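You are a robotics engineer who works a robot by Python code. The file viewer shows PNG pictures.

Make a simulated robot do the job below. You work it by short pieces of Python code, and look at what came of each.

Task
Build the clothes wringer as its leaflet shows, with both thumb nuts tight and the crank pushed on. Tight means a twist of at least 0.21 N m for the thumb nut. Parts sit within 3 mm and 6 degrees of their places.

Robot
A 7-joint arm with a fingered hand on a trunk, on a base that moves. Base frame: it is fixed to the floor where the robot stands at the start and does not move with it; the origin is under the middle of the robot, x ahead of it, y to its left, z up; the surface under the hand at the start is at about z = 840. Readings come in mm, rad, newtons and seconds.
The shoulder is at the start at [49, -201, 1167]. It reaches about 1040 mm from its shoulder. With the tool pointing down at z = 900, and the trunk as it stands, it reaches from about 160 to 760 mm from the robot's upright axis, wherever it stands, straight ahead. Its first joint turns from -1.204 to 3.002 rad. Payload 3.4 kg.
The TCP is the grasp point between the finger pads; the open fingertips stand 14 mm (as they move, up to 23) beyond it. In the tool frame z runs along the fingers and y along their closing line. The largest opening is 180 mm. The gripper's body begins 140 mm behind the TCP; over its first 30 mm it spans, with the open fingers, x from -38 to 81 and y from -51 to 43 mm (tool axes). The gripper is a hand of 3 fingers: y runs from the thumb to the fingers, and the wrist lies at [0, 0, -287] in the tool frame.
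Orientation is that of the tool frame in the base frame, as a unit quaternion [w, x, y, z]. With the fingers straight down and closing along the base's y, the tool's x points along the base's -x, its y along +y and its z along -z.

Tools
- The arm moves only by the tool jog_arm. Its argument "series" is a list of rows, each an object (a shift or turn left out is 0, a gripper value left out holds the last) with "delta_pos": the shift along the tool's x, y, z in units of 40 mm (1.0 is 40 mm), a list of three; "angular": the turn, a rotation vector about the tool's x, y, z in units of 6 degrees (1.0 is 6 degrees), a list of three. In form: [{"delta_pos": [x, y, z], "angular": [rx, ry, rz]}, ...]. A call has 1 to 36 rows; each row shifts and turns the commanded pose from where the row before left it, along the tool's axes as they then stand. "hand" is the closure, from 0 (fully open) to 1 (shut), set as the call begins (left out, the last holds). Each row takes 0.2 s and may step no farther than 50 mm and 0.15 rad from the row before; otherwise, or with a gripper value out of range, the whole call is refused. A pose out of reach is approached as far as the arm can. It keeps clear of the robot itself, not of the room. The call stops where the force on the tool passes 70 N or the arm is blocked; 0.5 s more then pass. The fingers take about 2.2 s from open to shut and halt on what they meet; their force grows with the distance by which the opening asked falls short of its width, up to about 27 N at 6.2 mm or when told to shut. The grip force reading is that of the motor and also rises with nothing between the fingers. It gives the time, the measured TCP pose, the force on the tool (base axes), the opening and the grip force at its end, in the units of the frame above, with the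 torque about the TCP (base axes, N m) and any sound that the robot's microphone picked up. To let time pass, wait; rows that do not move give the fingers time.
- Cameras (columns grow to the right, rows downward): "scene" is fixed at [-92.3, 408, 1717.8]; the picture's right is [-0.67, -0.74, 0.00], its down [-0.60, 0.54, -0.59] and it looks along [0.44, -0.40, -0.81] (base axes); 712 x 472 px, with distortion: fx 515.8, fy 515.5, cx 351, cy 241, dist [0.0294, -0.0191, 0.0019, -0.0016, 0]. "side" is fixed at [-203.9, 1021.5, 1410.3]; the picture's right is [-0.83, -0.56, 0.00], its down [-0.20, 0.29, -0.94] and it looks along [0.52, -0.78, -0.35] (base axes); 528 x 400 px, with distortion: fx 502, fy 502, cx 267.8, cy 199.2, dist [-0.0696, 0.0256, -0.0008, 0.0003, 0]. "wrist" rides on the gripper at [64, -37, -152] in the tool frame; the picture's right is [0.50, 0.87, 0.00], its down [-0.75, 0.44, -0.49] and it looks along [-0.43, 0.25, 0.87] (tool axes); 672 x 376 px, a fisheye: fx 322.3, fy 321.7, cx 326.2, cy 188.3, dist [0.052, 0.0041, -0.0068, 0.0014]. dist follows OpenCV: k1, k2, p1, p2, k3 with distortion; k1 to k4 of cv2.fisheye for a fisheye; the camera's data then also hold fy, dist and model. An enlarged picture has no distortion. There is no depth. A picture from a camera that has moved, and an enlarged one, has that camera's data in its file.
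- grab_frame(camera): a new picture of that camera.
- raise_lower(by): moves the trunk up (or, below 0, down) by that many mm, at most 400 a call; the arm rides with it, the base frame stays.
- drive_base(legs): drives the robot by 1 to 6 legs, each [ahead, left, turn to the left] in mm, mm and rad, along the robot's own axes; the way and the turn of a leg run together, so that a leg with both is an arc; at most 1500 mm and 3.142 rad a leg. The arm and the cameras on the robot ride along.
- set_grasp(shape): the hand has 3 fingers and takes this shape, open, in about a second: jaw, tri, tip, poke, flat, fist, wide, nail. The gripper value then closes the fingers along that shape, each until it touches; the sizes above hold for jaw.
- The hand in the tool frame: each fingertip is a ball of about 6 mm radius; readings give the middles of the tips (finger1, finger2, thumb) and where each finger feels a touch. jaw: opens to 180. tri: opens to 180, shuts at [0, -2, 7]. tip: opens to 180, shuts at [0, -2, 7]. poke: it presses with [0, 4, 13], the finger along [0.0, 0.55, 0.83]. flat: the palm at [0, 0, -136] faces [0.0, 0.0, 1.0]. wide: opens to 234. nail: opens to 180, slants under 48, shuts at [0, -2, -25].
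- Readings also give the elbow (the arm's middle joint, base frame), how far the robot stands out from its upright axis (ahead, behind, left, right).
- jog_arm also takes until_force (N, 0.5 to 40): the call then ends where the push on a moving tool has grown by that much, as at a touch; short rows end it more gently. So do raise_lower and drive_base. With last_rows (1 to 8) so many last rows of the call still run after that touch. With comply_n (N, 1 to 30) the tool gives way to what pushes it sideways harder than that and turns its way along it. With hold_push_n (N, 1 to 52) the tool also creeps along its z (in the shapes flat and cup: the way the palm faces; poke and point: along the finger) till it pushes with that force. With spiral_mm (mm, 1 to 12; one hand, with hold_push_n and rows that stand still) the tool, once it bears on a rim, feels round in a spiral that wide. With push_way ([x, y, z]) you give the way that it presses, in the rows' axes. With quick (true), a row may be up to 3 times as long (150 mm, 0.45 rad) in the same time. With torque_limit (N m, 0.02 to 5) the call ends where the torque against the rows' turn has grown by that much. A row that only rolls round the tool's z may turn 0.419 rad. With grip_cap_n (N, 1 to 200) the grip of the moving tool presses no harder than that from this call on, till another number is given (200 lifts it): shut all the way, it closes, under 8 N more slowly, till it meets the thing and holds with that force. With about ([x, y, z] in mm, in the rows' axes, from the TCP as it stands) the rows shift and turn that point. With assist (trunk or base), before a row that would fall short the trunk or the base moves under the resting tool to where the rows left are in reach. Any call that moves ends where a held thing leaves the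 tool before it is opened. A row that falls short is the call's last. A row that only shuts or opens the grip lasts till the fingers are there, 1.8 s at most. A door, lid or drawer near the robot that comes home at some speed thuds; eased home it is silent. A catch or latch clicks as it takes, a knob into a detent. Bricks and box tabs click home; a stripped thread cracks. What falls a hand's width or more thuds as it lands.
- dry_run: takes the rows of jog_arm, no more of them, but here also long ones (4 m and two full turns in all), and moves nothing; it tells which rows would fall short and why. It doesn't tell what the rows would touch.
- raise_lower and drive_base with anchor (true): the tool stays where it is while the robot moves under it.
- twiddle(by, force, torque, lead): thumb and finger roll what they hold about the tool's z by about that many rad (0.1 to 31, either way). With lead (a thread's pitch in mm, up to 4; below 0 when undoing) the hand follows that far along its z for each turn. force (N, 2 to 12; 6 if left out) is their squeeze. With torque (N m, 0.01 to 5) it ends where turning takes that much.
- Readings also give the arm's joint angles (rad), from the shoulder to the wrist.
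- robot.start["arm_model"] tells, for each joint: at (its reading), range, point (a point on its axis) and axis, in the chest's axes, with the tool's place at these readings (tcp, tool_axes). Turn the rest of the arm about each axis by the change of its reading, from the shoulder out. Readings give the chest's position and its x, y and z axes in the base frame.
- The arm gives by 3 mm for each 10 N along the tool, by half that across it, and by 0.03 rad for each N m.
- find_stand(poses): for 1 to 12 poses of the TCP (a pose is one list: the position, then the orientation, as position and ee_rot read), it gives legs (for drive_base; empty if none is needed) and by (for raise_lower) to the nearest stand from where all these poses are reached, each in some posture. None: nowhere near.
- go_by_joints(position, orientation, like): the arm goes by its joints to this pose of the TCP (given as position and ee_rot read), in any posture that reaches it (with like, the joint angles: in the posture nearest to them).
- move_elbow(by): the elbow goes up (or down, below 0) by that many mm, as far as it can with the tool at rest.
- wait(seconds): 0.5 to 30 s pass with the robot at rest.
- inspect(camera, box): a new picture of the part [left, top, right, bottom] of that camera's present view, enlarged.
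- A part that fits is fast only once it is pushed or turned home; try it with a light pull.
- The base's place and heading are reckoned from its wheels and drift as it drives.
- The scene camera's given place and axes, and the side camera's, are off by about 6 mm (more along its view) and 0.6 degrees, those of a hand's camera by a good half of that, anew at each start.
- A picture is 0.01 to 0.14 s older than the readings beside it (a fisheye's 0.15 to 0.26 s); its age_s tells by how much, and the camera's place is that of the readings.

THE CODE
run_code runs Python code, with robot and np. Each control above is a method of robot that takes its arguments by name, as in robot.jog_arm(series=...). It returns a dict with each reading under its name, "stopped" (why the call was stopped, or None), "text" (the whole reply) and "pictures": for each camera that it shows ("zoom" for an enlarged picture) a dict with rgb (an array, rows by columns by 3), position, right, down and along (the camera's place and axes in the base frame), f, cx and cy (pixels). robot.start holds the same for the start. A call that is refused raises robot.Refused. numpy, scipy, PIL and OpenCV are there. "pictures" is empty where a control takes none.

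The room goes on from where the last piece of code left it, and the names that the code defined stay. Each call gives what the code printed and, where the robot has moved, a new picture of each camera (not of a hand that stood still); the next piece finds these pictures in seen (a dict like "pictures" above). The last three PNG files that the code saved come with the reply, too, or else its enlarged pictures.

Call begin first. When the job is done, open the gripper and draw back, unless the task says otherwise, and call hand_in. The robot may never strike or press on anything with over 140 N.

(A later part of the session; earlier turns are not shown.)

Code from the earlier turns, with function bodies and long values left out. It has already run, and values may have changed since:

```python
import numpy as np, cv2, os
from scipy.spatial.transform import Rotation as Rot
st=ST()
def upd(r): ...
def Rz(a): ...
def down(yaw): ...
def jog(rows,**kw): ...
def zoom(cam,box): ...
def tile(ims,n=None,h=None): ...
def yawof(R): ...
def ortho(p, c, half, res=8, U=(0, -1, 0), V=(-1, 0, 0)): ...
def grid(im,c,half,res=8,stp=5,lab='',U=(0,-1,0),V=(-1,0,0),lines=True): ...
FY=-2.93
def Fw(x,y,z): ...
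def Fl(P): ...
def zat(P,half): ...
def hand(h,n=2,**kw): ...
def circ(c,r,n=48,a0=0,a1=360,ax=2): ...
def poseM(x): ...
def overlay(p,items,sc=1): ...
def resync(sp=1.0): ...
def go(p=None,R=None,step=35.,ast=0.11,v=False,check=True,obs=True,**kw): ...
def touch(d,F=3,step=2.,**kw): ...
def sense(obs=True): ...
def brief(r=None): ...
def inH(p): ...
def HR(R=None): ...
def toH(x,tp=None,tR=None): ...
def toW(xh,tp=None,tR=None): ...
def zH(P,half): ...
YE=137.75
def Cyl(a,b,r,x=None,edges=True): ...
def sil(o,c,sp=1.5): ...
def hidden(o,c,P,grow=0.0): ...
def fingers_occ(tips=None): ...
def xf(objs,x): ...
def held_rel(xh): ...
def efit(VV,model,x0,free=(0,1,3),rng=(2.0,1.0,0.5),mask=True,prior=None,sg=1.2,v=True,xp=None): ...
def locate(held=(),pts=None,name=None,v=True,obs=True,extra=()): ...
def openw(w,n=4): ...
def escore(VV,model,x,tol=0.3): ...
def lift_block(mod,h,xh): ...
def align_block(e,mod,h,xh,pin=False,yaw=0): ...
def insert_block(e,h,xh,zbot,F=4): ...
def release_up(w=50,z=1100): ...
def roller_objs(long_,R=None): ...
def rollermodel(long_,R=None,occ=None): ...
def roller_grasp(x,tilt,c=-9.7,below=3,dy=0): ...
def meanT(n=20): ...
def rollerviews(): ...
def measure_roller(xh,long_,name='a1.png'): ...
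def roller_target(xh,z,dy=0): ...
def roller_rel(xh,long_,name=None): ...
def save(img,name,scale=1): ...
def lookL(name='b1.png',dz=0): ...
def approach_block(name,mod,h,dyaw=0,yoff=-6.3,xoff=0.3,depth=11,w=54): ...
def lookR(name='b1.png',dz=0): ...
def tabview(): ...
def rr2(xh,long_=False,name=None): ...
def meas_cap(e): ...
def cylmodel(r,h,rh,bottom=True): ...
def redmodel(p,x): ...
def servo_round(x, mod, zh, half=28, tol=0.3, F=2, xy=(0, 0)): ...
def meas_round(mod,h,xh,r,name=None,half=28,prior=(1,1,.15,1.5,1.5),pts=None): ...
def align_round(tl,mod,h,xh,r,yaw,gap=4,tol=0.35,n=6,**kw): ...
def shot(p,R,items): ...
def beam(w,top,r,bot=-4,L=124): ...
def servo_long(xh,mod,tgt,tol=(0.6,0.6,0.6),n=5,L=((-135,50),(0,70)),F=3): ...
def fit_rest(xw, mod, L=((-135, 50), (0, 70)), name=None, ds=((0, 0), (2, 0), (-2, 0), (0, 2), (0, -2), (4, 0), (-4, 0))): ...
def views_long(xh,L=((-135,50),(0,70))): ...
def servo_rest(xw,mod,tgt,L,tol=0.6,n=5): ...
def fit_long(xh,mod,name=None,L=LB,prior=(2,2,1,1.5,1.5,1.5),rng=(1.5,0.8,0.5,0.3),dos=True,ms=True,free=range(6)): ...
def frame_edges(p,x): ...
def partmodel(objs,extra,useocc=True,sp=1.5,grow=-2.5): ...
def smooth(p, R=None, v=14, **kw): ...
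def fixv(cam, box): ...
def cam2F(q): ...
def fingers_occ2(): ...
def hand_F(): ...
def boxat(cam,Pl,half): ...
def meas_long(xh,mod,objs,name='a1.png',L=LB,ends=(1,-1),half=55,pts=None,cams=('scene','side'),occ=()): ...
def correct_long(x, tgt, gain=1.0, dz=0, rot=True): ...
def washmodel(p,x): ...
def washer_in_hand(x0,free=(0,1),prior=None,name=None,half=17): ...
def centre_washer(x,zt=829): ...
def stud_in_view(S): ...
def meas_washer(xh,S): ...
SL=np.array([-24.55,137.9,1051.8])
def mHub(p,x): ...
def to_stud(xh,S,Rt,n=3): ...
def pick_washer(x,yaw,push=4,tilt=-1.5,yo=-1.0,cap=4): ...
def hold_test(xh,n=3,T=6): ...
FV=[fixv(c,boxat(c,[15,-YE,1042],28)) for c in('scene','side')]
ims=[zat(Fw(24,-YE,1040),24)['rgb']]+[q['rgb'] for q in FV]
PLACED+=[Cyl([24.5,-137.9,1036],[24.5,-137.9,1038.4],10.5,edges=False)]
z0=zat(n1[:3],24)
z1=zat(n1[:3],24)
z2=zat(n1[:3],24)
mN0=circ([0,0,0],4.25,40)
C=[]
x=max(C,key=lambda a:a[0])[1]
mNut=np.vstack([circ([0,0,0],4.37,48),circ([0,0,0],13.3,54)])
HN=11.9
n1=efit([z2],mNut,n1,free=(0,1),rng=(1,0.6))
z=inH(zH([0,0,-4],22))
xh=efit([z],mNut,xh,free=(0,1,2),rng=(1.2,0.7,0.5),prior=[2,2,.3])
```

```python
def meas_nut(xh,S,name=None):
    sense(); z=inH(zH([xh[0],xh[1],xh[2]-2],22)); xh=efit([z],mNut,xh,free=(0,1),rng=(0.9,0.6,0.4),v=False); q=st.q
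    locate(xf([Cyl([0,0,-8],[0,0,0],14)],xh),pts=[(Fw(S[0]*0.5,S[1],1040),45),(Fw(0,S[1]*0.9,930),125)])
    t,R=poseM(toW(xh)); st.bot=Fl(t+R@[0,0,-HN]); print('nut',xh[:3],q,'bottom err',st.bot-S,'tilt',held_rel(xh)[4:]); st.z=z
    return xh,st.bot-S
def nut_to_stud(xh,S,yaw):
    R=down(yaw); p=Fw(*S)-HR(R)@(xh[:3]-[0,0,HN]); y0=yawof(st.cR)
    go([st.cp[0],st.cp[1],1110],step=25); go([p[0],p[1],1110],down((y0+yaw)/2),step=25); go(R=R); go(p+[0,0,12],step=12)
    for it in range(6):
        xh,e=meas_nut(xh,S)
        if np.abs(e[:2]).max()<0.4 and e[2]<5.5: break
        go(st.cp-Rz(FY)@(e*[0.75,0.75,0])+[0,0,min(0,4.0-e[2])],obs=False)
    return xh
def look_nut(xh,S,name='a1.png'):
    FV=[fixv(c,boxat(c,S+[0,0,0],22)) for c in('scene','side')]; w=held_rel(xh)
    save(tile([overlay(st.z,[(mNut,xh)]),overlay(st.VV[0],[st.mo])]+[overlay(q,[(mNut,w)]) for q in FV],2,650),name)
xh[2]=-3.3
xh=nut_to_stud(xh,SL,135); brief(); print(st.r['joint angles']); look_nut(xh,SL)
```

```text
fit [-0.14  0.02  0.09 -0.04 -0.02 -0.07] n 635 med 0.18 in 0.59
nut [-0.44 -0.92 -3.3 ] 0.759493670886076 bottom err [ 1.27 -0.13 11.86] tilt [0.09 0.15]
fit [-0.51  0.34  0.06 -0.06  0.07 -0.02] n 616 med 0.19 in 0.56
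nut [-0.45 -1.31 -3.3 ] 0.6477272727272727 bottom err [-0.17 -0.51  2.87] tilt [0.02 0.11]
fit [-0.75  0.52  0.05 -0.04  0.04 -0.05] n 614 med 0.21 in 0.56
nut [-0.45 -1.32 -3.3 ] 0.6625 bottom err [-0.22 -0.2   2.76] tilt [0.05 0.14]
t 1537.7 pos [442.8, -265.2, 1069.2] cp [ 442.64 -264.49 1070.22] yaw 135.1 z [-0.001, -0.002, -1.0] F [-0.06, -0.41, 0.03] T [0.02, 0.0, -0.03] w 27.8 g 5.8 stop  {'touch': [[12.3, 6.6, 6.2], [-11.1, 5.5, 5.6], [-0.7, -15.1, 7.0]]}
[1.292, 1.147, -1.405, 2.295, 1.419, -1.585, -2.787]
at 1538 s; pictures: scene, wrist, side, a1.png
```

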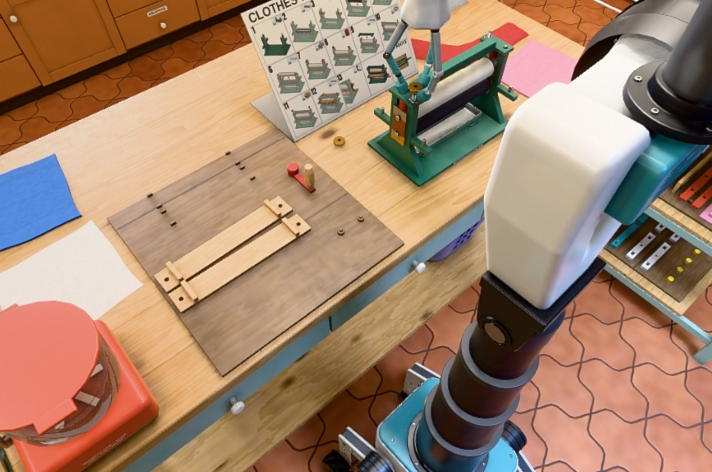

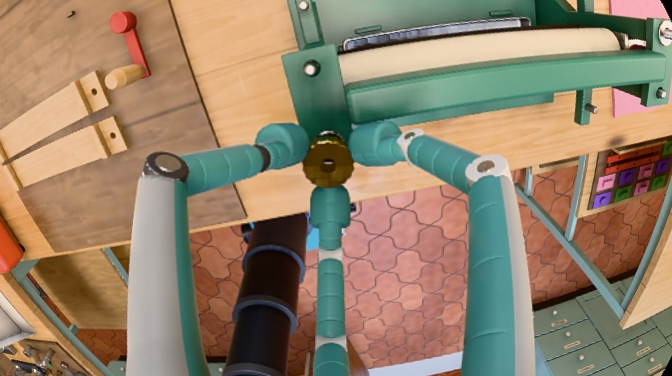

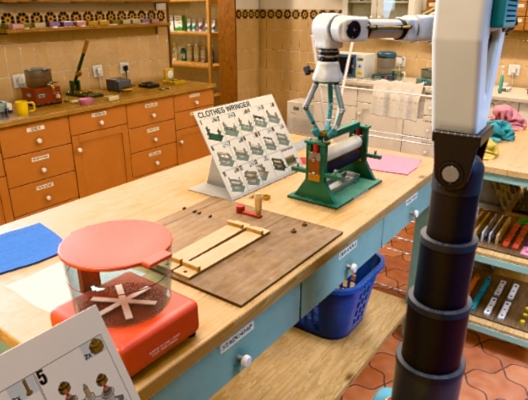

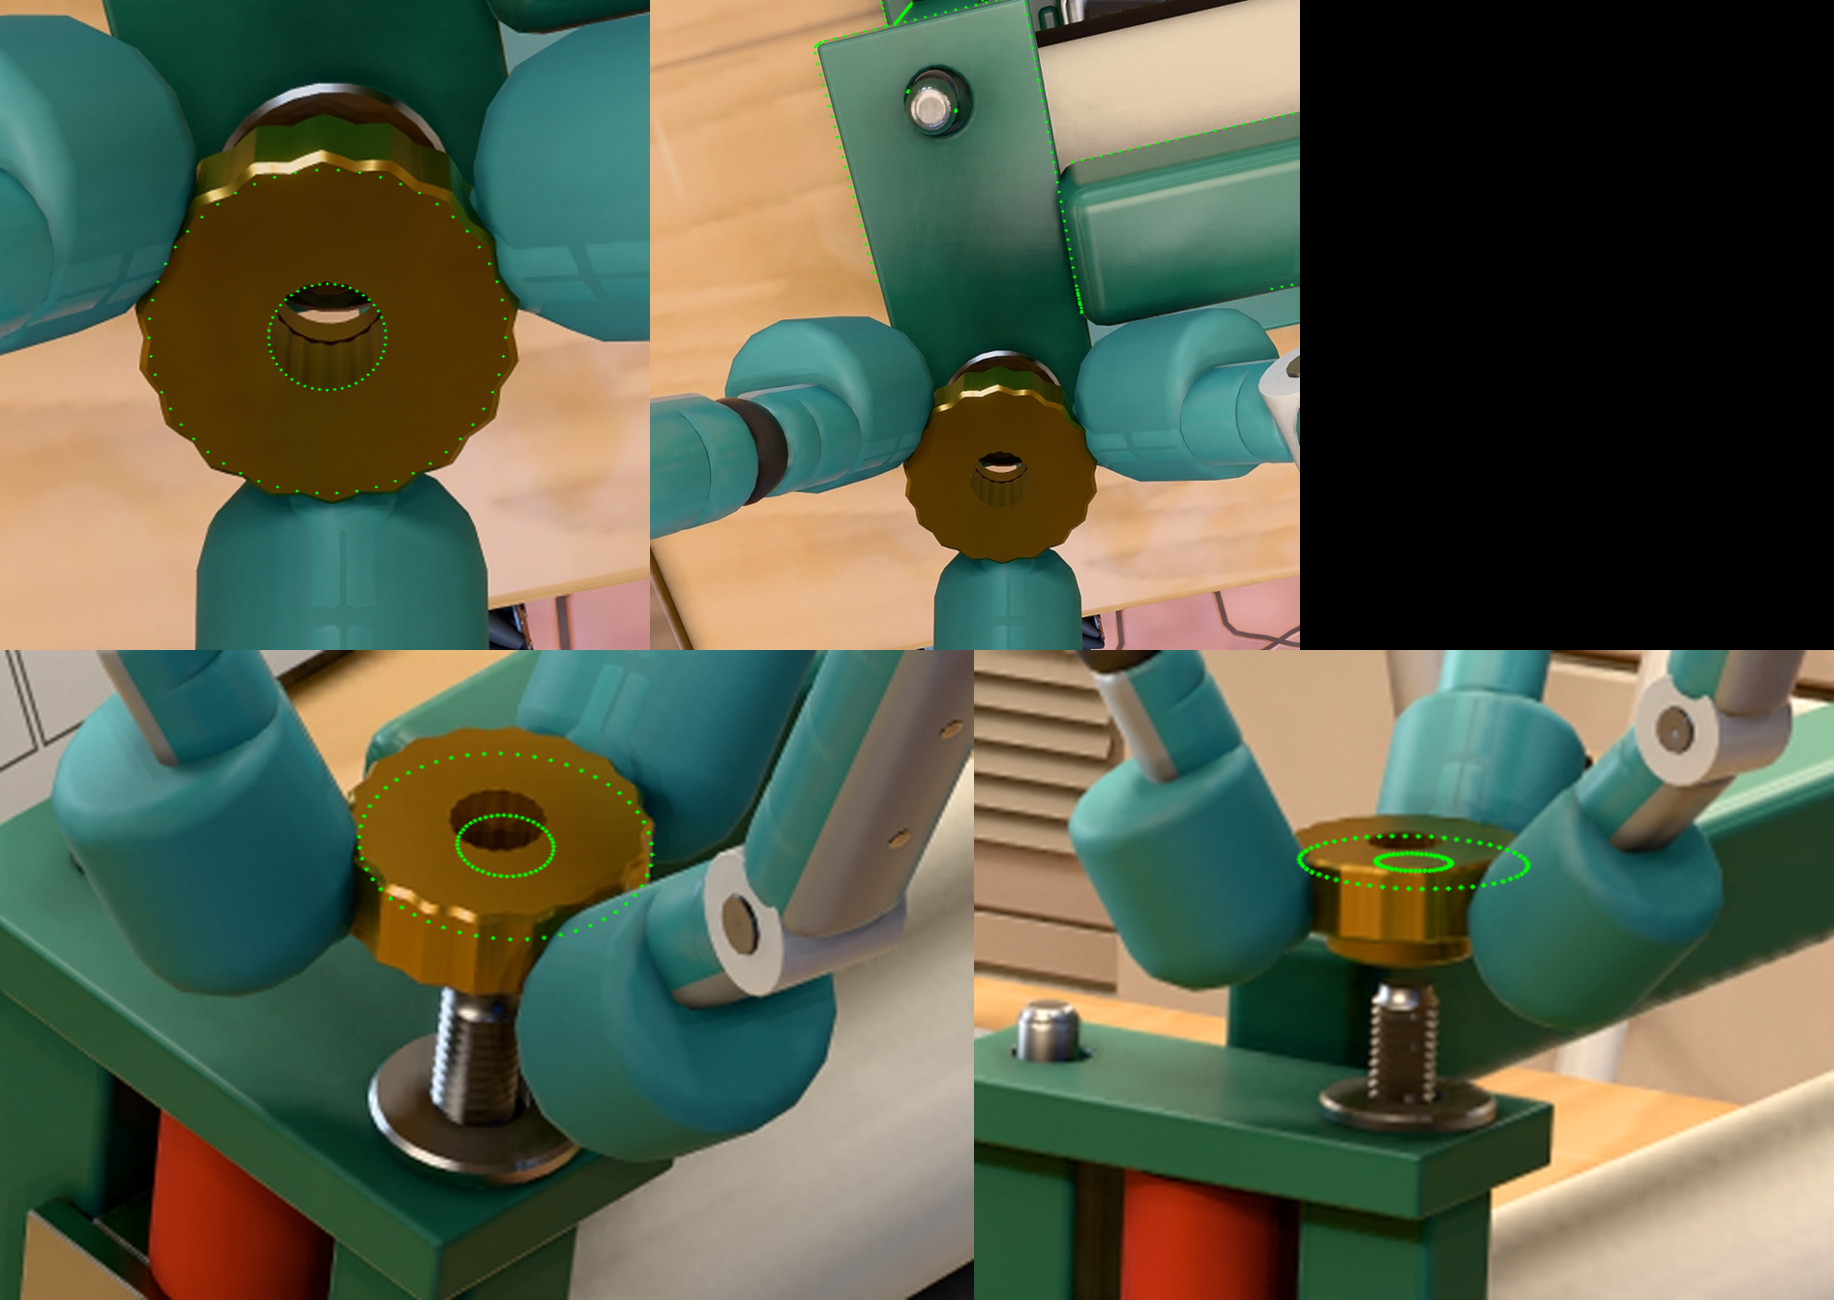

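```python
def nutmodel(p,x):
    t,R=poseM(x); c=R.T@(p['position']-t); a=np.degrees(np.arctan2(c[1],c[0])); L=[mNut]
    if np.hypot(c[0],c[1])>2*c[2]: L+=[sil(Cyl([0,0,-HN+0.8],[0,0,-HN+3.2],8.6),c,0.4),circ([0,0,-HN],8.3,20,a-60,a+60)]
    mo=np.vstack(L); P=mo[:,:3]@R.T+t; h=np.zeros(len(mo),bool)
    for o in p.get('occ',[]): h|=hidden(o,p['position'],P,0)
    return mo[~h]
def nut3(x0,S,name='a1.png',tilt=False,wr=True):
    FV=[fixv(c,boxat(c,x0[:3]-[0,0,8],22)) for c in('scene','side')]
    for q in FV: q['occ']=xf([dict(o,r=o['r']-1.5) for o in fingers_occ()],hand_F())
    W=[dict(cam2F(inH(zat(Fw(*x0[:3]),22))),occ=[])] if wr else []; C=[]
    for dz in (0,1.5,3,-1.5):
        x=np.r_[x0[:3]+[0,0,dz],0,0,0]; fr=(0,1,2,4,5) if tilt else (0,1,2)
        x=efit(W+FV,nutmodel,x,free=fr,rng=(1.5,0.9,0.5),mask=False,v=False,prior=[3,3,3,2,2][:len(fr)]); C.append((escore(W+FV,nutmodel,x),st.q,x))
    b=max(C,key=lambda a:a[0]); x=b[2]; print('nut3',x,'rel stud',x[:3]-S,'in %.2f'%b[1])
    if name: save(tile([overlay(q,[(nutmodel,x)]) for q in W+FV],3,620),name)
    return x
HN=12.3
xn=nut3(held_rel(xh),SL,tilt=True); print(Fl(st.fp), toH(np.r_[Fw(*xn[:3]),0,0,0]))
```

```text
nut3 [ -23.7   137.83 1068.75    0.     -0.86    0.66] rel stud [ 0.85 -0.07 16.95] in 0.76
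[ -26.01  137.06 1069.76] [  -1.19   -2.12   -1.01 -134.98    0.13    0.07]
at 1538 s; pictures: a1.png
```

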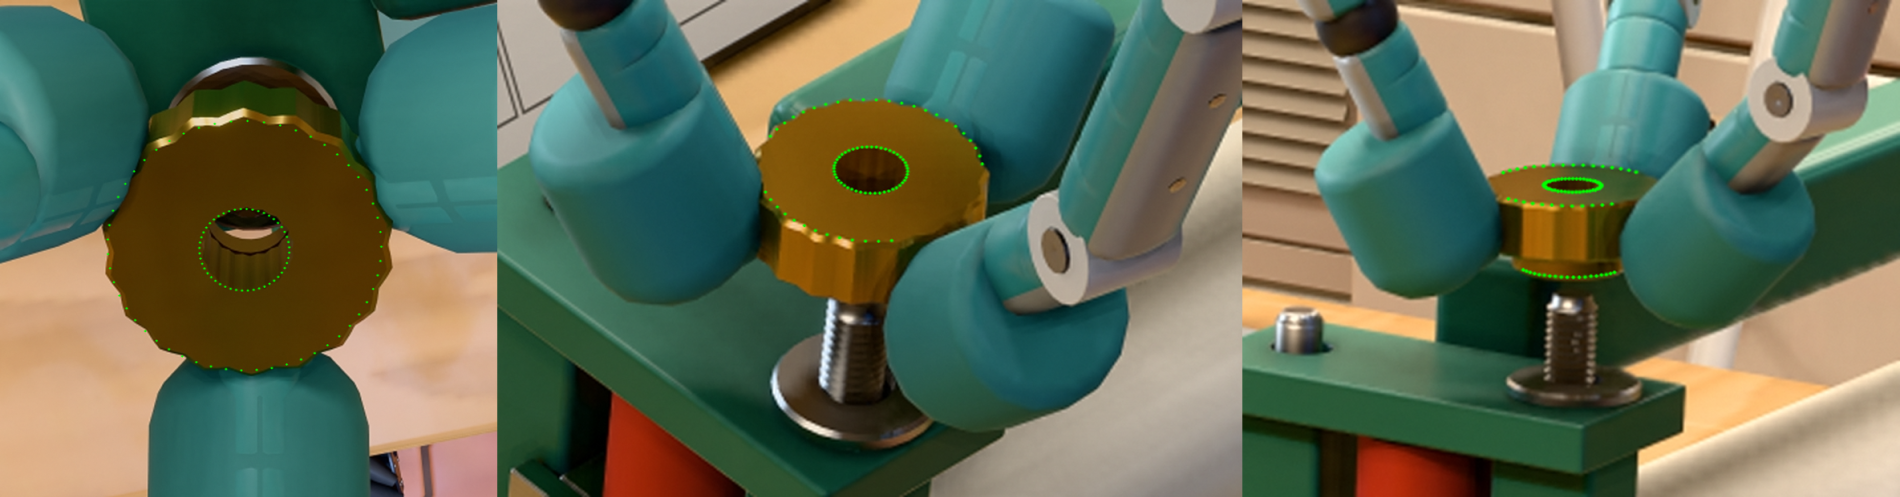

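```python
go(st.cp-Rz(FY)@np.array([0.7,0,1.5]),obs=False); xh,e=meas_nut(xh,SL); xn=nut3(xn-[0.7,0,1.5,0,0,0],SL,name=None)
e=xn[:3]-SL
if np.abs(e[:2]).max()>0.45:
    go(st.cp-Rz(FY)@(e*[0.7,0.7,0]),obs=False); xh,e=meas_nut(xh,SL); xn=nut3(np.r_[SL[:2],xn[2:]],SL,name=None)
z0=st.cp[2]; r=touch([0,0,-9],2.5,0.8); sense(obs=False); brief(); print('went',z0-st.cp[2])
xh,e=meas_nut(xh,SL); xn=nut3(np.r_[SL[:2],xn[2]-(z0-st.cp[2]),0,0,0],SL,tilt=True)
```

```text
fit [ 0.42  0.33  0.07 -0.02  0.03 -0.07] n 621 med 0.20 in 0.59
nut [-0.48 -1.3  -3.3 ] 0.7160493827160493 bottom err [-0.61 -0.23  0.87] tilt [0.04 0.17]
nut3 [ -24.01  137.82 1067.27    0.      0.      0.  ] rel stud [ 0.54 -0.08 15.47] in 0.76
fit [ 0.12  0.5   0.04 -0.03  0.04 -0.08] n 619 med 0.21 in 0.57
nut [-0.35 -1.28 -3.3 ] 0.6352941176470588 bottom err [-1.01 -0.06  1.56] tilt [0.07 0.16]
nut3 [ -24.41  137.95 1067.93    0.      0.      0.  ] rel stud [ 0.14  0.05 16.13] in 0.80
t 1543.0 pos [442.5, -263.8, 1060.1] cp [ 441.93 -264.35 1059.69] yaw 135.0 z [-0.001, -0.002, -1.0] F [-0.02, -0.17, -0.4] T [-0.01, -0.02, 0.03] w 27.9 g 6.0 stop  {'touch': [[12.2, 5.4, 6.5], [-11.1, 5.6, 6.2], [0.2, -15.3, 5.9]]}
went 9.0
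fit [-0.47 -0.15  0.05 -0.02  0.05 -0.07] n 599 med 0.19 in 0.59
nut [-0.46 -1.16 -3.3 ] 0.6867469879518072 bottom err [-1.6   0.3  -6.73] tilt [0.02 0.13]
nut3 [ -24.92  138.28 1059.92    0.     -0.52    0.47] rel stud [-0.37  0.38  8.12] in 0.75
at 1544 s; pictures: scene, wrist, side, a1.png
```

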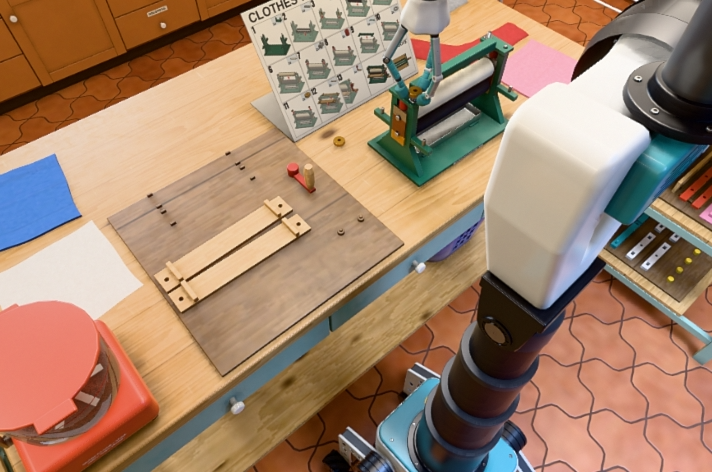

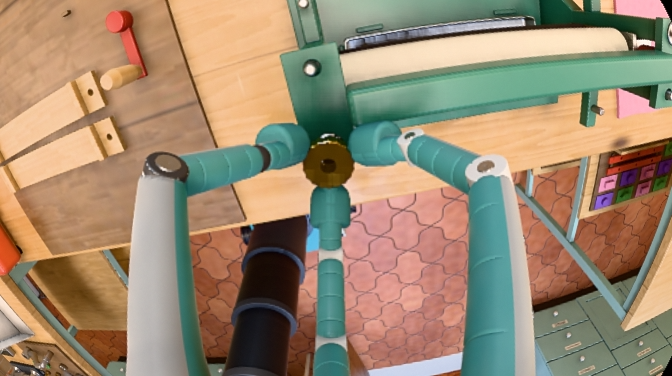

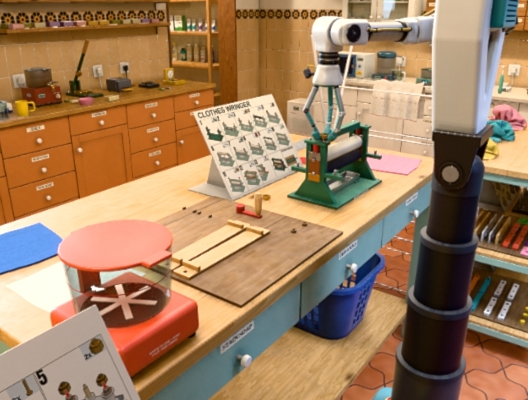

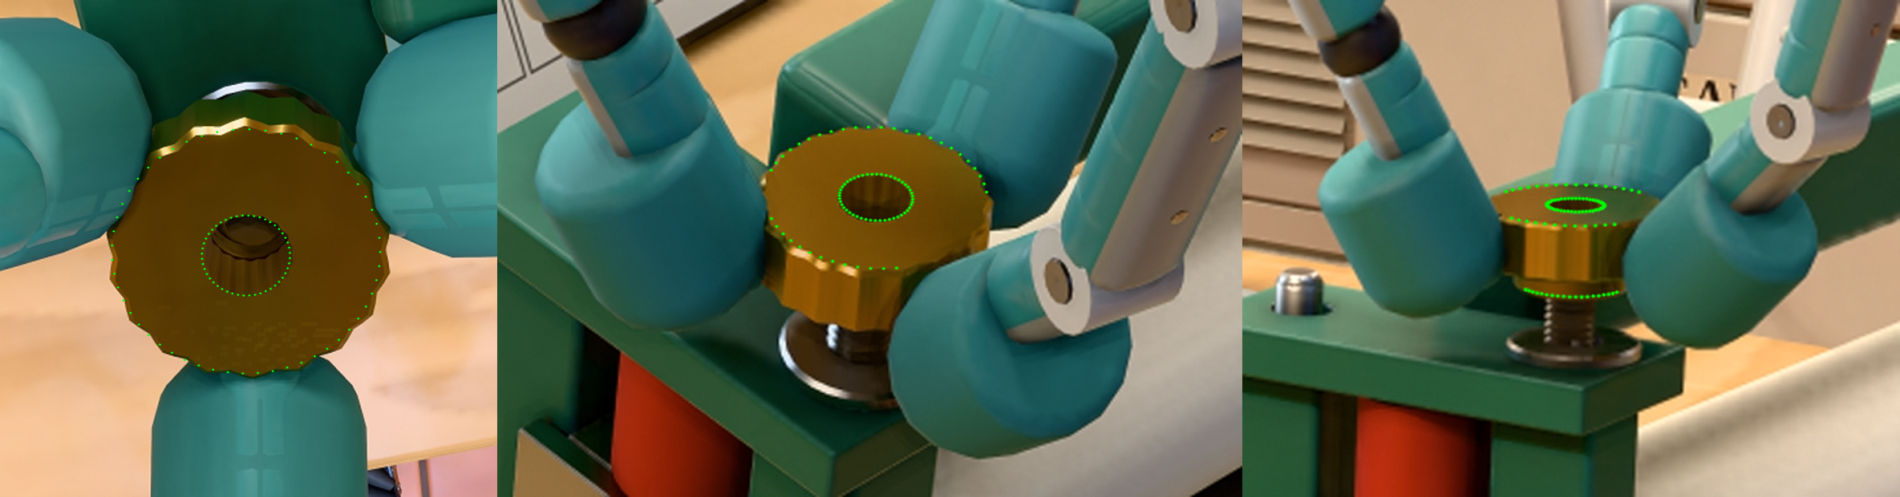

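```python
go(R=Rz(-6)@st.cR,obs=False); z0=st.cp[2]; r=touch([0,0,-8],2.5,0.6); sense(obs=False); brief(); print('went',z0-st.cp[2], st.r['text'][-200:])
xh,e=meas_nut(xh,SL); xn=nut3(np.r_[SL[:2],xn[2]-(z0-st.cp[2]),0,0,0],SL,tilt=True)
```

```text
t 1547.4 pos [442.6, -264.3, 1056.8] cp [ 441.41 -263.85 1056.8 ] yaw 129.0 z [0.0, -0.0, -1.0] F [0.83, -0.61, 1.31] T [0.03, -0.01, 0.01] w 27.8 g 5.7 stop  {'touch': [[11.0, 6.2, 5.5], [-10.6, 4.3, 6.2], [0.0, -14.3, 5.5]]}
went 3.615084166724955  29.0]
robot x, y, heading: [-1.5, -2.5, 0.001]
stands out: [536.0, 256.0, 239.0, 616.0]
chest position: [3.9, -7.6, 1407.5]
chest axes: [[1.0, 0.0, -0.0028], [0.0, 1.0, 0.005], [0.0028, -0.005, 1.0]]
fit [-0.43 -0.34  0.1  -0.05  0.02 -0.01] n 604 med 0.19 in 0.55
nut [-0.4  -0.76 -3.3 ] 0.6627906976744186 bottom err [ -1.42  -0.16 -10.46] tilt [-0.01  0.04]
nut3 [ -24.74  137.87 1056.02    0.      0.07   -0.31] rel stud [-0.19 -0.03  4.22] in 0.77
at 1548 s; pictures: scene, wrist, side, a1.png
```

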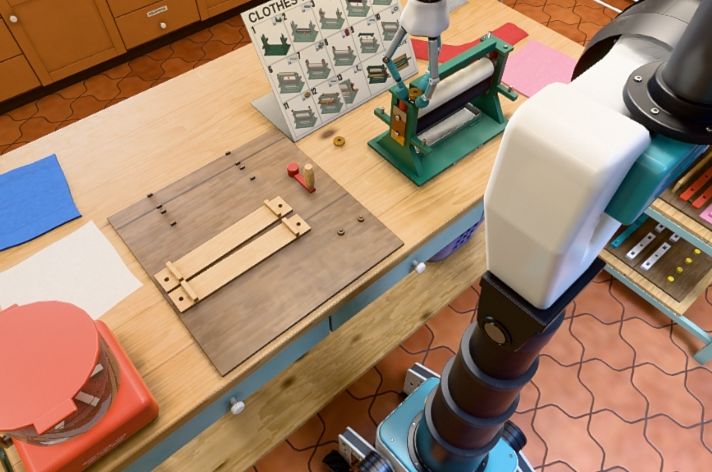

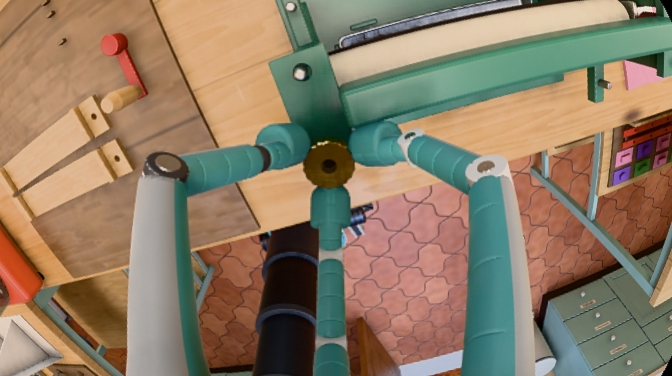

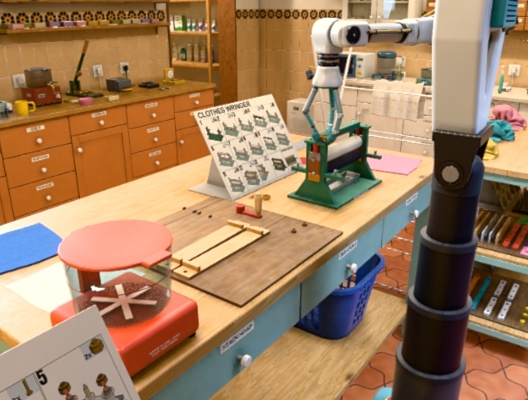

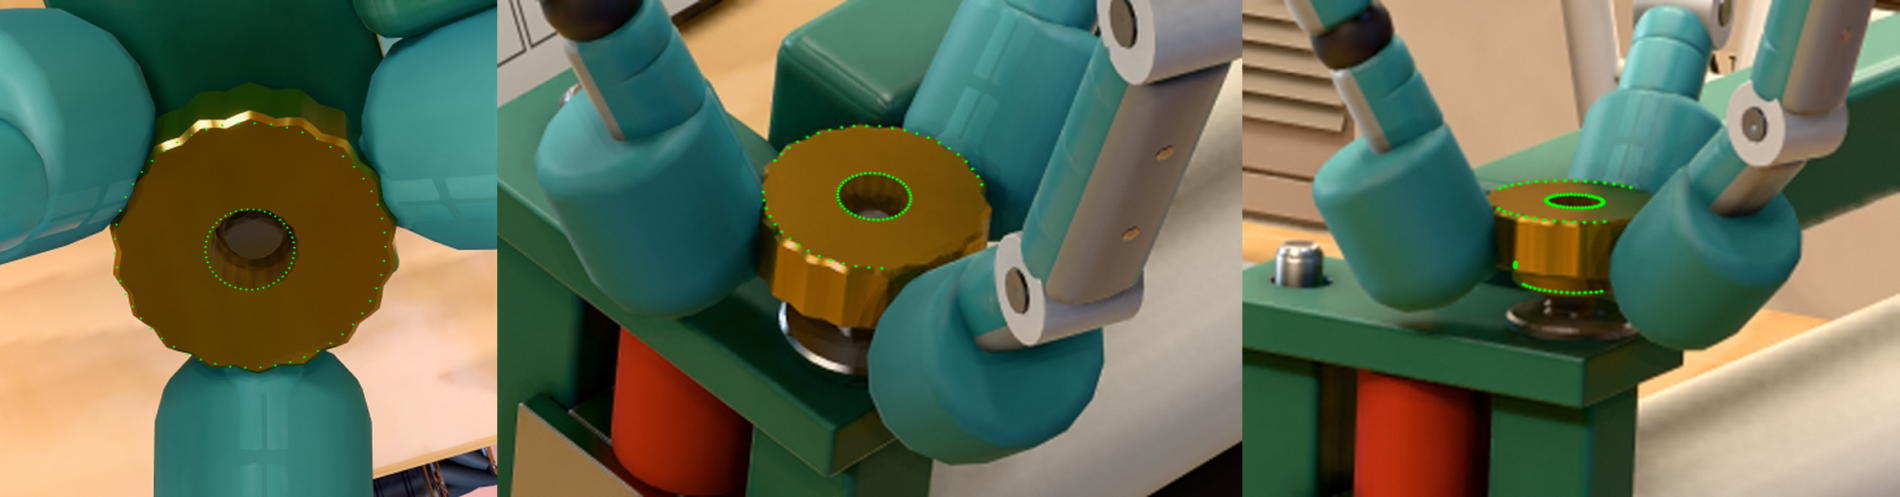

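```python
def meanFT(n=6):
    T=[];F=[]
    for i in range(n):
        r=upd(robot.wait(seconds=0.5)); T.append(r['wrist_torque']); F.append(r['mean force'])
    return np.mean(F,0),np.mean(T,0)
rows=[{'angular':[0,0,1.0]} for i in range(10)]
r=upd(robot.jog_arm(series=rows,hold_push_n=3,torque_limit=0.15,about=[0.5,-1.2,0])); resync(); brief(); print(r['text'][:120], [k for k in r if 'sound' in k])
print(meanFT(3))
xh,e=meas_nut(xh,SL); xn=nut3(xn,SL,tilt=True)
```

```text
t 1550.4 pos [442.7, -262.8, 1056.5] cp [ 442.7 -262.8 1056.5] yaw 68.7 z [0.003, 0.002, -1.0] F [0.7, 0.6, 2.6] T [0.02, -0.03, 0.0] w 29.4 g 6.1 stop  {'touch': [[10.9, 5.5, 5.9], [-11.6, 3.6, 5.0], [0.1, -15.1, 5.7]]}
clock: 1550.4
position: [442.7, -262.8, 1056.5]
ee_rot: [0.002, -0.564, 0.826, 0.0]
contact_force: [0.7, 0.6, 2.6]
wrist []
(array([1.58, 0.36, 3.21]), array([ 0.01, -0.  ,  0.03]))
fit [-0.92 -0.41  0.14 -0.   -0.03 -0.01] n 928 med 0.14 in 0.80
nut [ 0.26 -1.13 -3.3 ] 0.7341772151898734 bottom err [ -0.25   1.96 -11.87] tilt [-0.07 -0.15]
nut3 [ -24.66  138.05 1055.81    0.     -0.33   -0.05] rel stud [-0.11  0.15  4.01] in 0.83
at 1552 s; pictures: scene, wrist, side, a1.png
```

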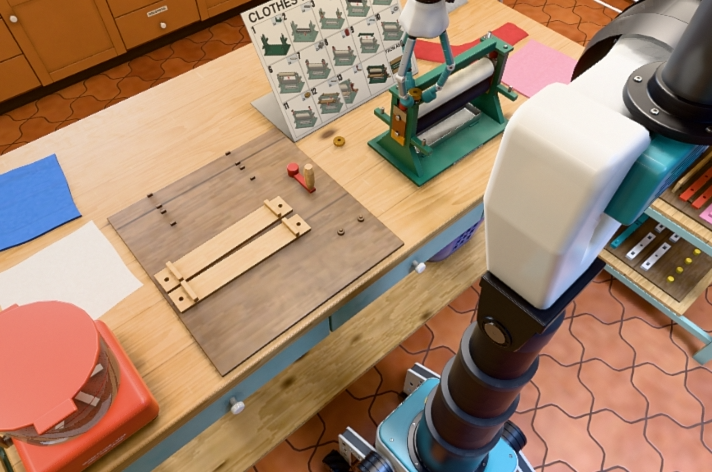

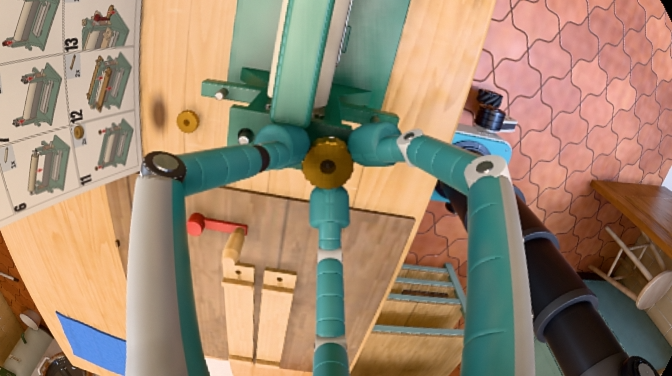

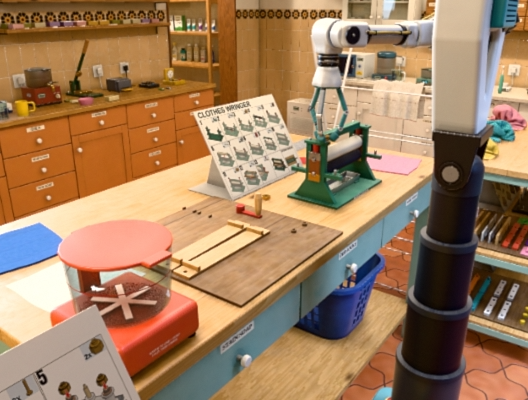

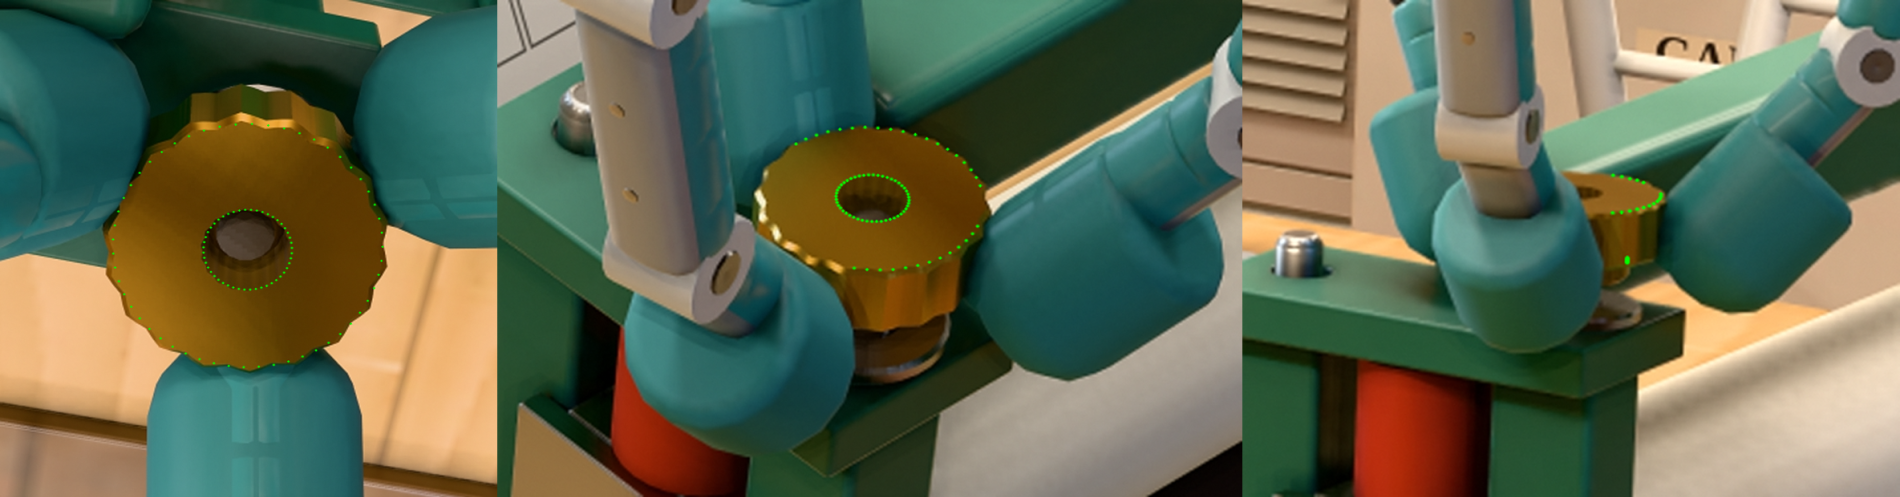

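```python
import inspect as _i
w=robot.grab_frame(camera='wrist')['pictures']['wrist']['rgb']
a=fixv('scene',boxat('scene',SL,50)); b=fixv('side',boxat('side',SL,50))
from PIL import Image
Image.fromarray(w).resize((1344,752),Image.LANCZOS).save('a0.png')
save(tile([a['rgb'],b['rgb']],2,700),'a1.png')
print(st.cp, yawof(st.cR))
```

```text
[ 442.7 -262.8 1056.5] 68.65099055271556
at 1552 s; pictures: a0.png, a1.png
```

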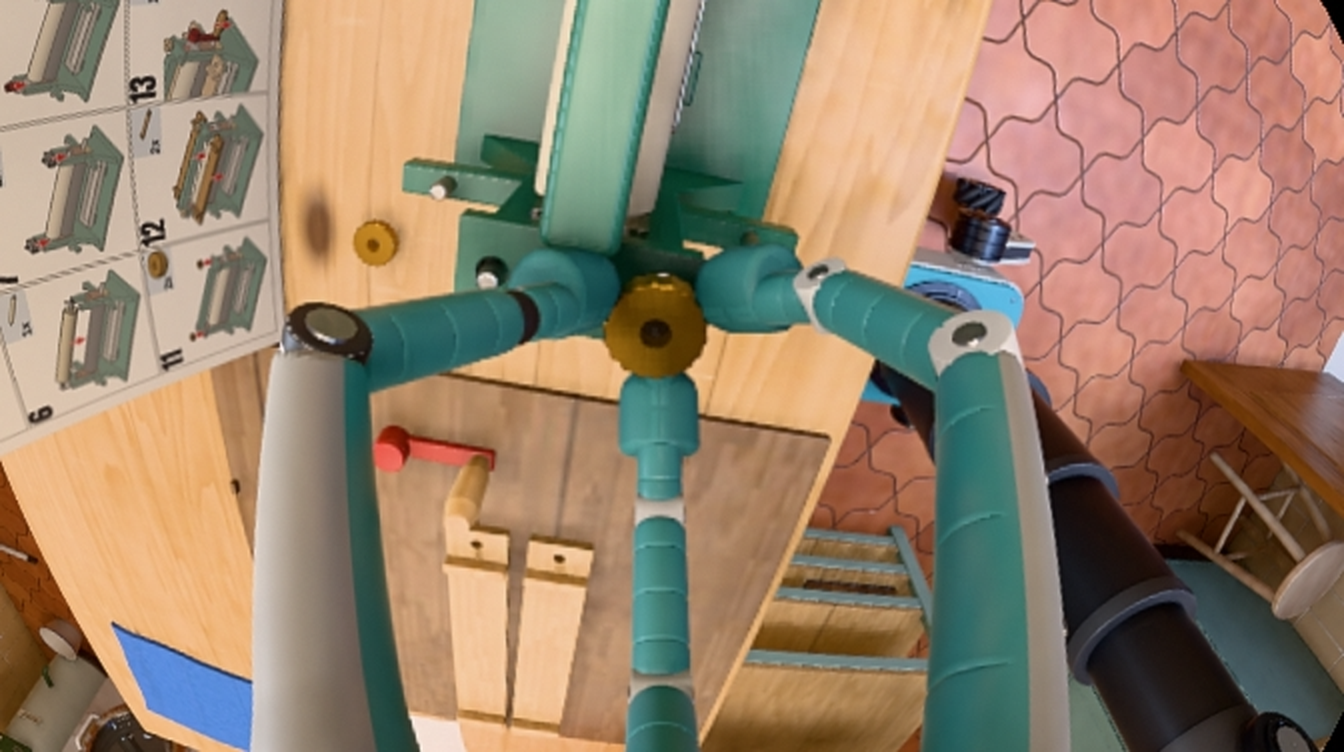

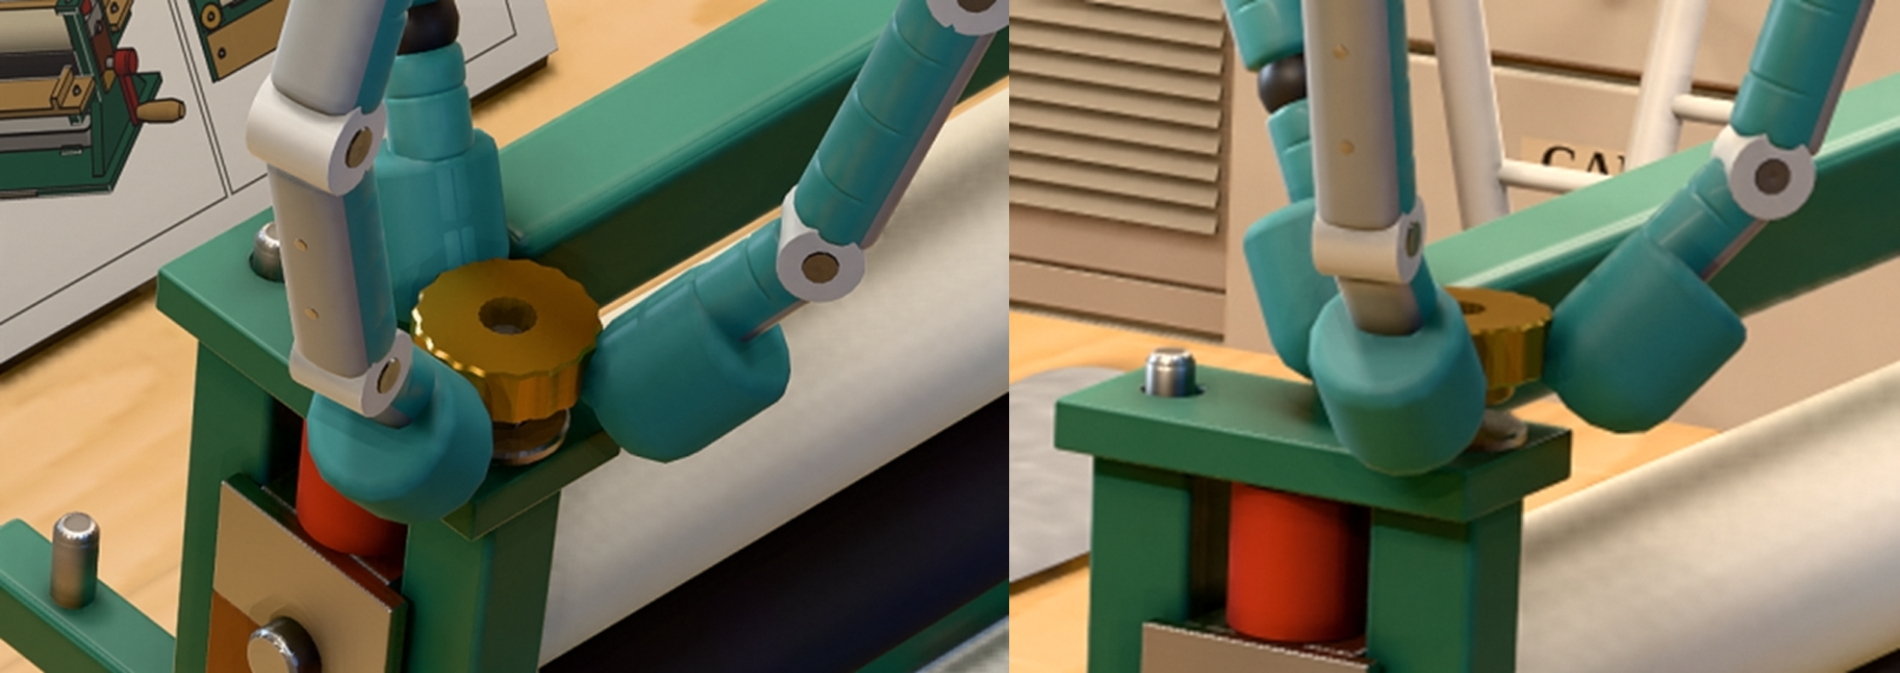

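```python
OFF=np.array([0.5,-1.2,0])
def turn_rows(deg,per=6.):
    n=int(np.ceil(abs(deg)/per)); return [{'angular':[0,0,deg/n/6]}]*n
def turn_about(deg,per=6.,**kw):
    # + = tool z rotation (tighten); keeps st.cp/cR in step when it runs to its end
    r=jog(turn_rows(deg,per),about=OFF.tolist(),**kw)
    if not r['stopped']:
        A=st.cp+st.cR@OFF; st.cR=st.cR@Rot.from_rotvec([0,0,np.radians(deg)]).as_matrix(); st.cp=A-st.cR@OFF
    return r
def stroke(span=60,cap=6,tl=0.15,dz=0.21,v=True):
    openw(36,2)
    r=turn_about(-span,12); assert not r['stopped'],r['text']
    f0=np.array(r['contact_force'])
    hand(1,5,grip_cap_n=cap)
    f1=np.array(st.r['mean force']); w1=st.r['width']
    rows=[dict(q,delta_pos=[0,0,dz/10/40]) for q in turn_rows(span,6)]
    r=jog(rows,about=OFF.tolist(),torque_limit=tl)
    if not r['stopped']:
        A=st.cp+st.cR@OFF; st.cR=st.cR@Rot.from_rotvec([0,0,np.radians(span)]).as_matrix(); st.cp=A-st.cR@OFF-[0,0,dz]
    if v: print('open F',f0,'grip F',f1,'w',w1,'| end',r['position'],'yaw %.1f'%yawof(st.R),'F',r['contact_force'],'T',r['wrist_torque'],'w',r['width'],r['finger_force'],r['stopped'],[r[k] for k in r if 'sound' in k or 'heard' in k])
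    return r
openw(36,4); brief()
sense(False); locate(xf([Cyl([0,0,-8],[0,0,0],14)],xh),pts=[(Fw(SL[0]*0.5,SL[1],1040),45),(Fw(0,SL[1]*0.9,930),125)],obs=False)
xn=nut3(xn,SL,'a1.png'); print(Fl(st.fp), Fl(st.fp+st.fR@OFF)-SL)
```

```text
t 1554.0 pos [441.8, -261.1, 1055.7] cp [ 442.7 -262.8 1056.5] yaw 68.9 z [0.005, 0.003, -1.0] F [0.52, 0.01, 0.79] T [0.0, 0.0, -0.02] w 36.0 g 0.0 stop  {}
fit [-0.06  0.22  0.2   0.    0.04  0.01] n 887 med 0.19 in 0.67
nut3 [ -25.03  138.3  1056.07    0.      0.      0.  ] rel stud [-0.48  0.4   4.27] in 0.83
[ -26.86  139.44 1055.92] [-1.33  0.69  4.12]
at 1555 s; pictures: scene, wrist, side, a1.png
```

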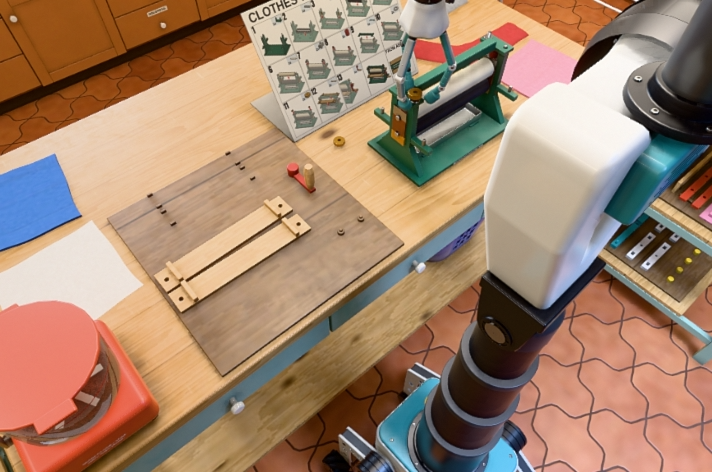

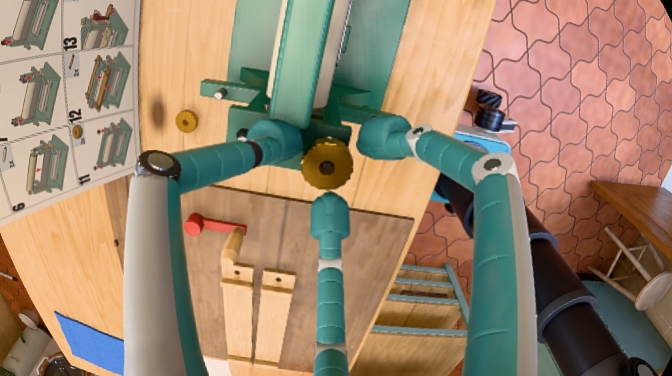

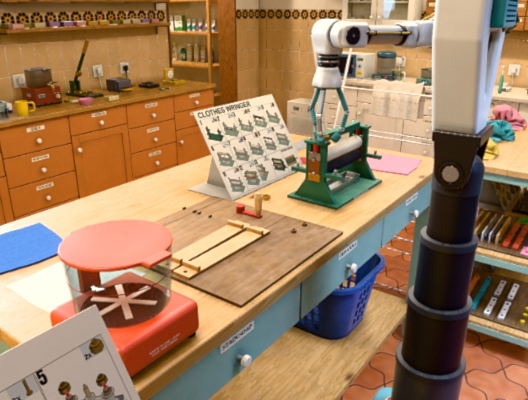

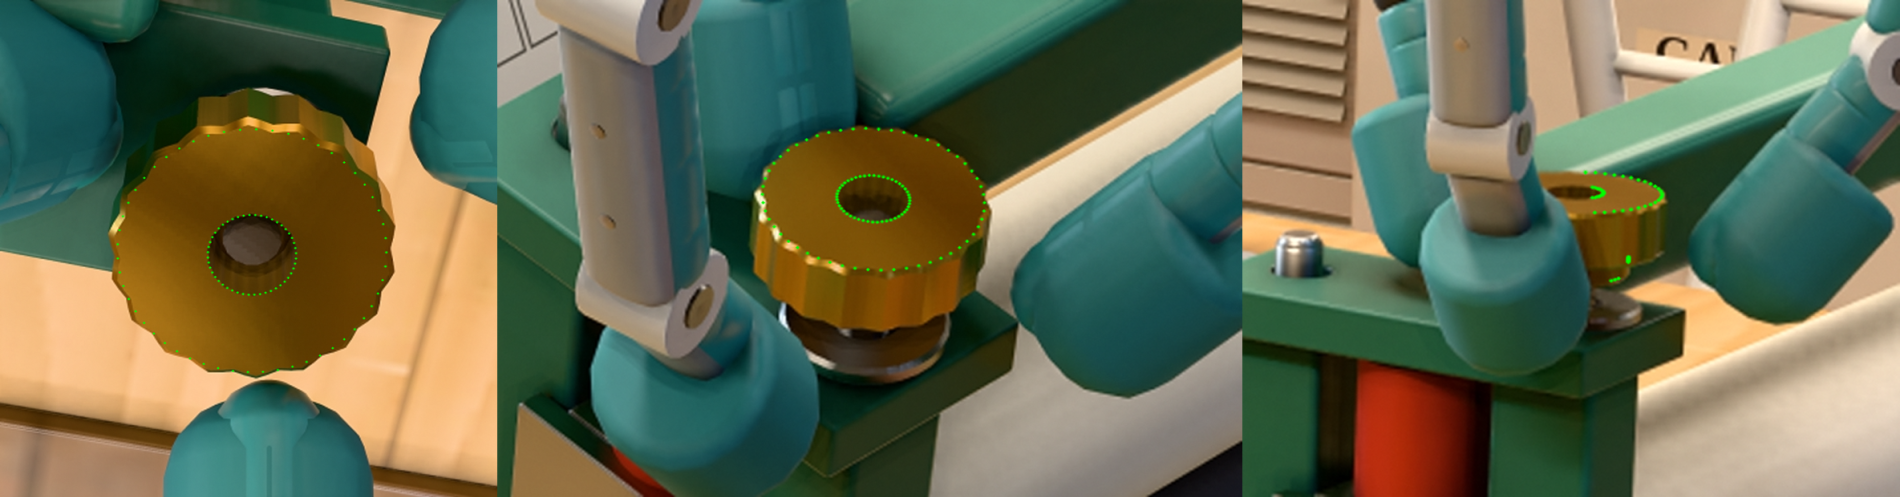

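```python
def nutcheck(S,name='a1.png'):
    global xn
    sense(False); e=1 if S[1]>0 else -1
    locate(xf([Cyl([0,0,-8],[0,0,0],14)],xh),pts=[(Fw(S[0]*0.5,S[1],1040),45),(Fw(0,S[1]*0.9,930),125)],obs=False,v=False)
    xn=nut3(xn,S,name); st.off=Fl(st.fp+st.fR@OFF)-xn[:3]; print('hand axis - nut',st.off)
def stroke(span=60,cap=6,tl=0.15,push=3,v=True):
    openw(36,2)
    r=turn_about(-span,12); assert not r['stopped'],r['text']
    f0=np.array(r['contact_force'])
    hand(1,5,grip_cap_n=cap)
    f1=np.array(st.r['mean force']); w1=st.r['width']
    kw=dict(hold_push_n=push) if push else {}
    r=turn_about(span,6,torque_limit=tl,**kw)
    if v: print('open F',f0,'grip F',f1,'w',w1,'| end',r['position'],'yaw %.1f'%yawof(st.R),'F',r['contact_force'],'T',r['wrist_torque'],'w',r['width'],r['finger_force'],r['stopped'],[r[k] for k in r if 'sound' in k or 'heard' in k])
    return r
resync()
go(st.cp+Rz(FY)@[0.7,-0.3,0],obs=False)
for i in range(3):
    r=stroke()
    if r['stopped']: break
nutcheck(SL); print(st.r['text'])
```

```text
open F [ 0.1 -0.3 -0.2] grip F [-0.34 -0.08  0.06] w 24.8 | end [441.6, -262.4, 1053.6] yaw 68.8 F [-1.0, 0.8, 1.5] T [0.05, -0.03, -0.03] w 26.4 5.3 None []
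open F [-0.3 -0.3  0.1] grip F [0.68 0.48 0.11] w 20.8 | end [443.1, -265.4, 1050.4] yaw 101.4 F [2.2, -3.5, 0.3] T [-0.04, 0.04, 0.13] w 21.6 6.0 stopped in row 6: the torque grew by the amount asked; the commanded pose is now the measured one []
nut3 [ -24.81  138.07 1055.65    0.      0.      0.  ] rel stud [-0.26  0.17  3.85] in 0.75
hand axis - nut [-0.32 -2.12 -2.54]
clock: 1569.0
position: [443.1, -265.5, 1050.4]
ee_rot: [-0.001, 0.774, -0.633, 0.001]
contact_force: [1.6, -1.1, 1.4]
mean force: [1.68, -2.03, 1.24]
wrist_torque: [-0.02, 0.05, 0.13]
width: 21.5
finger_force: 5.8
shape: tip
fingertips: [[13.4, 7.0, 6.8], [-11.4, 9.1, 7.1], [0.3, -16.9, 7.0]]
touch: [[10.3, 7.3, 7.5], [-12.9, 7.4, 10.8], [-1.2, -15.7, 6.9]]
joint angles: [1.204, 1.14, -1.356, 2.29, 1.37, -1.581, -2.211]
elbow: [198.7, -536.9, 1342.4]
trunk travel left (down, up): [-511.0, 32.0]
robot x, y, heading: [-1.5, -2.5, 0.001]
stands out: [514.0, 256.0, 239.0, 617.0]
chest position: [3.1, -7.3, 1404.3]
chest axes: [[1.0, 0.0, -0.0031], [0.0, 1.0, 0.0055], [0.0031, -0.0055, 1.0]]
at 1569 s; pictures: scene, wrist, side, a1.png
```

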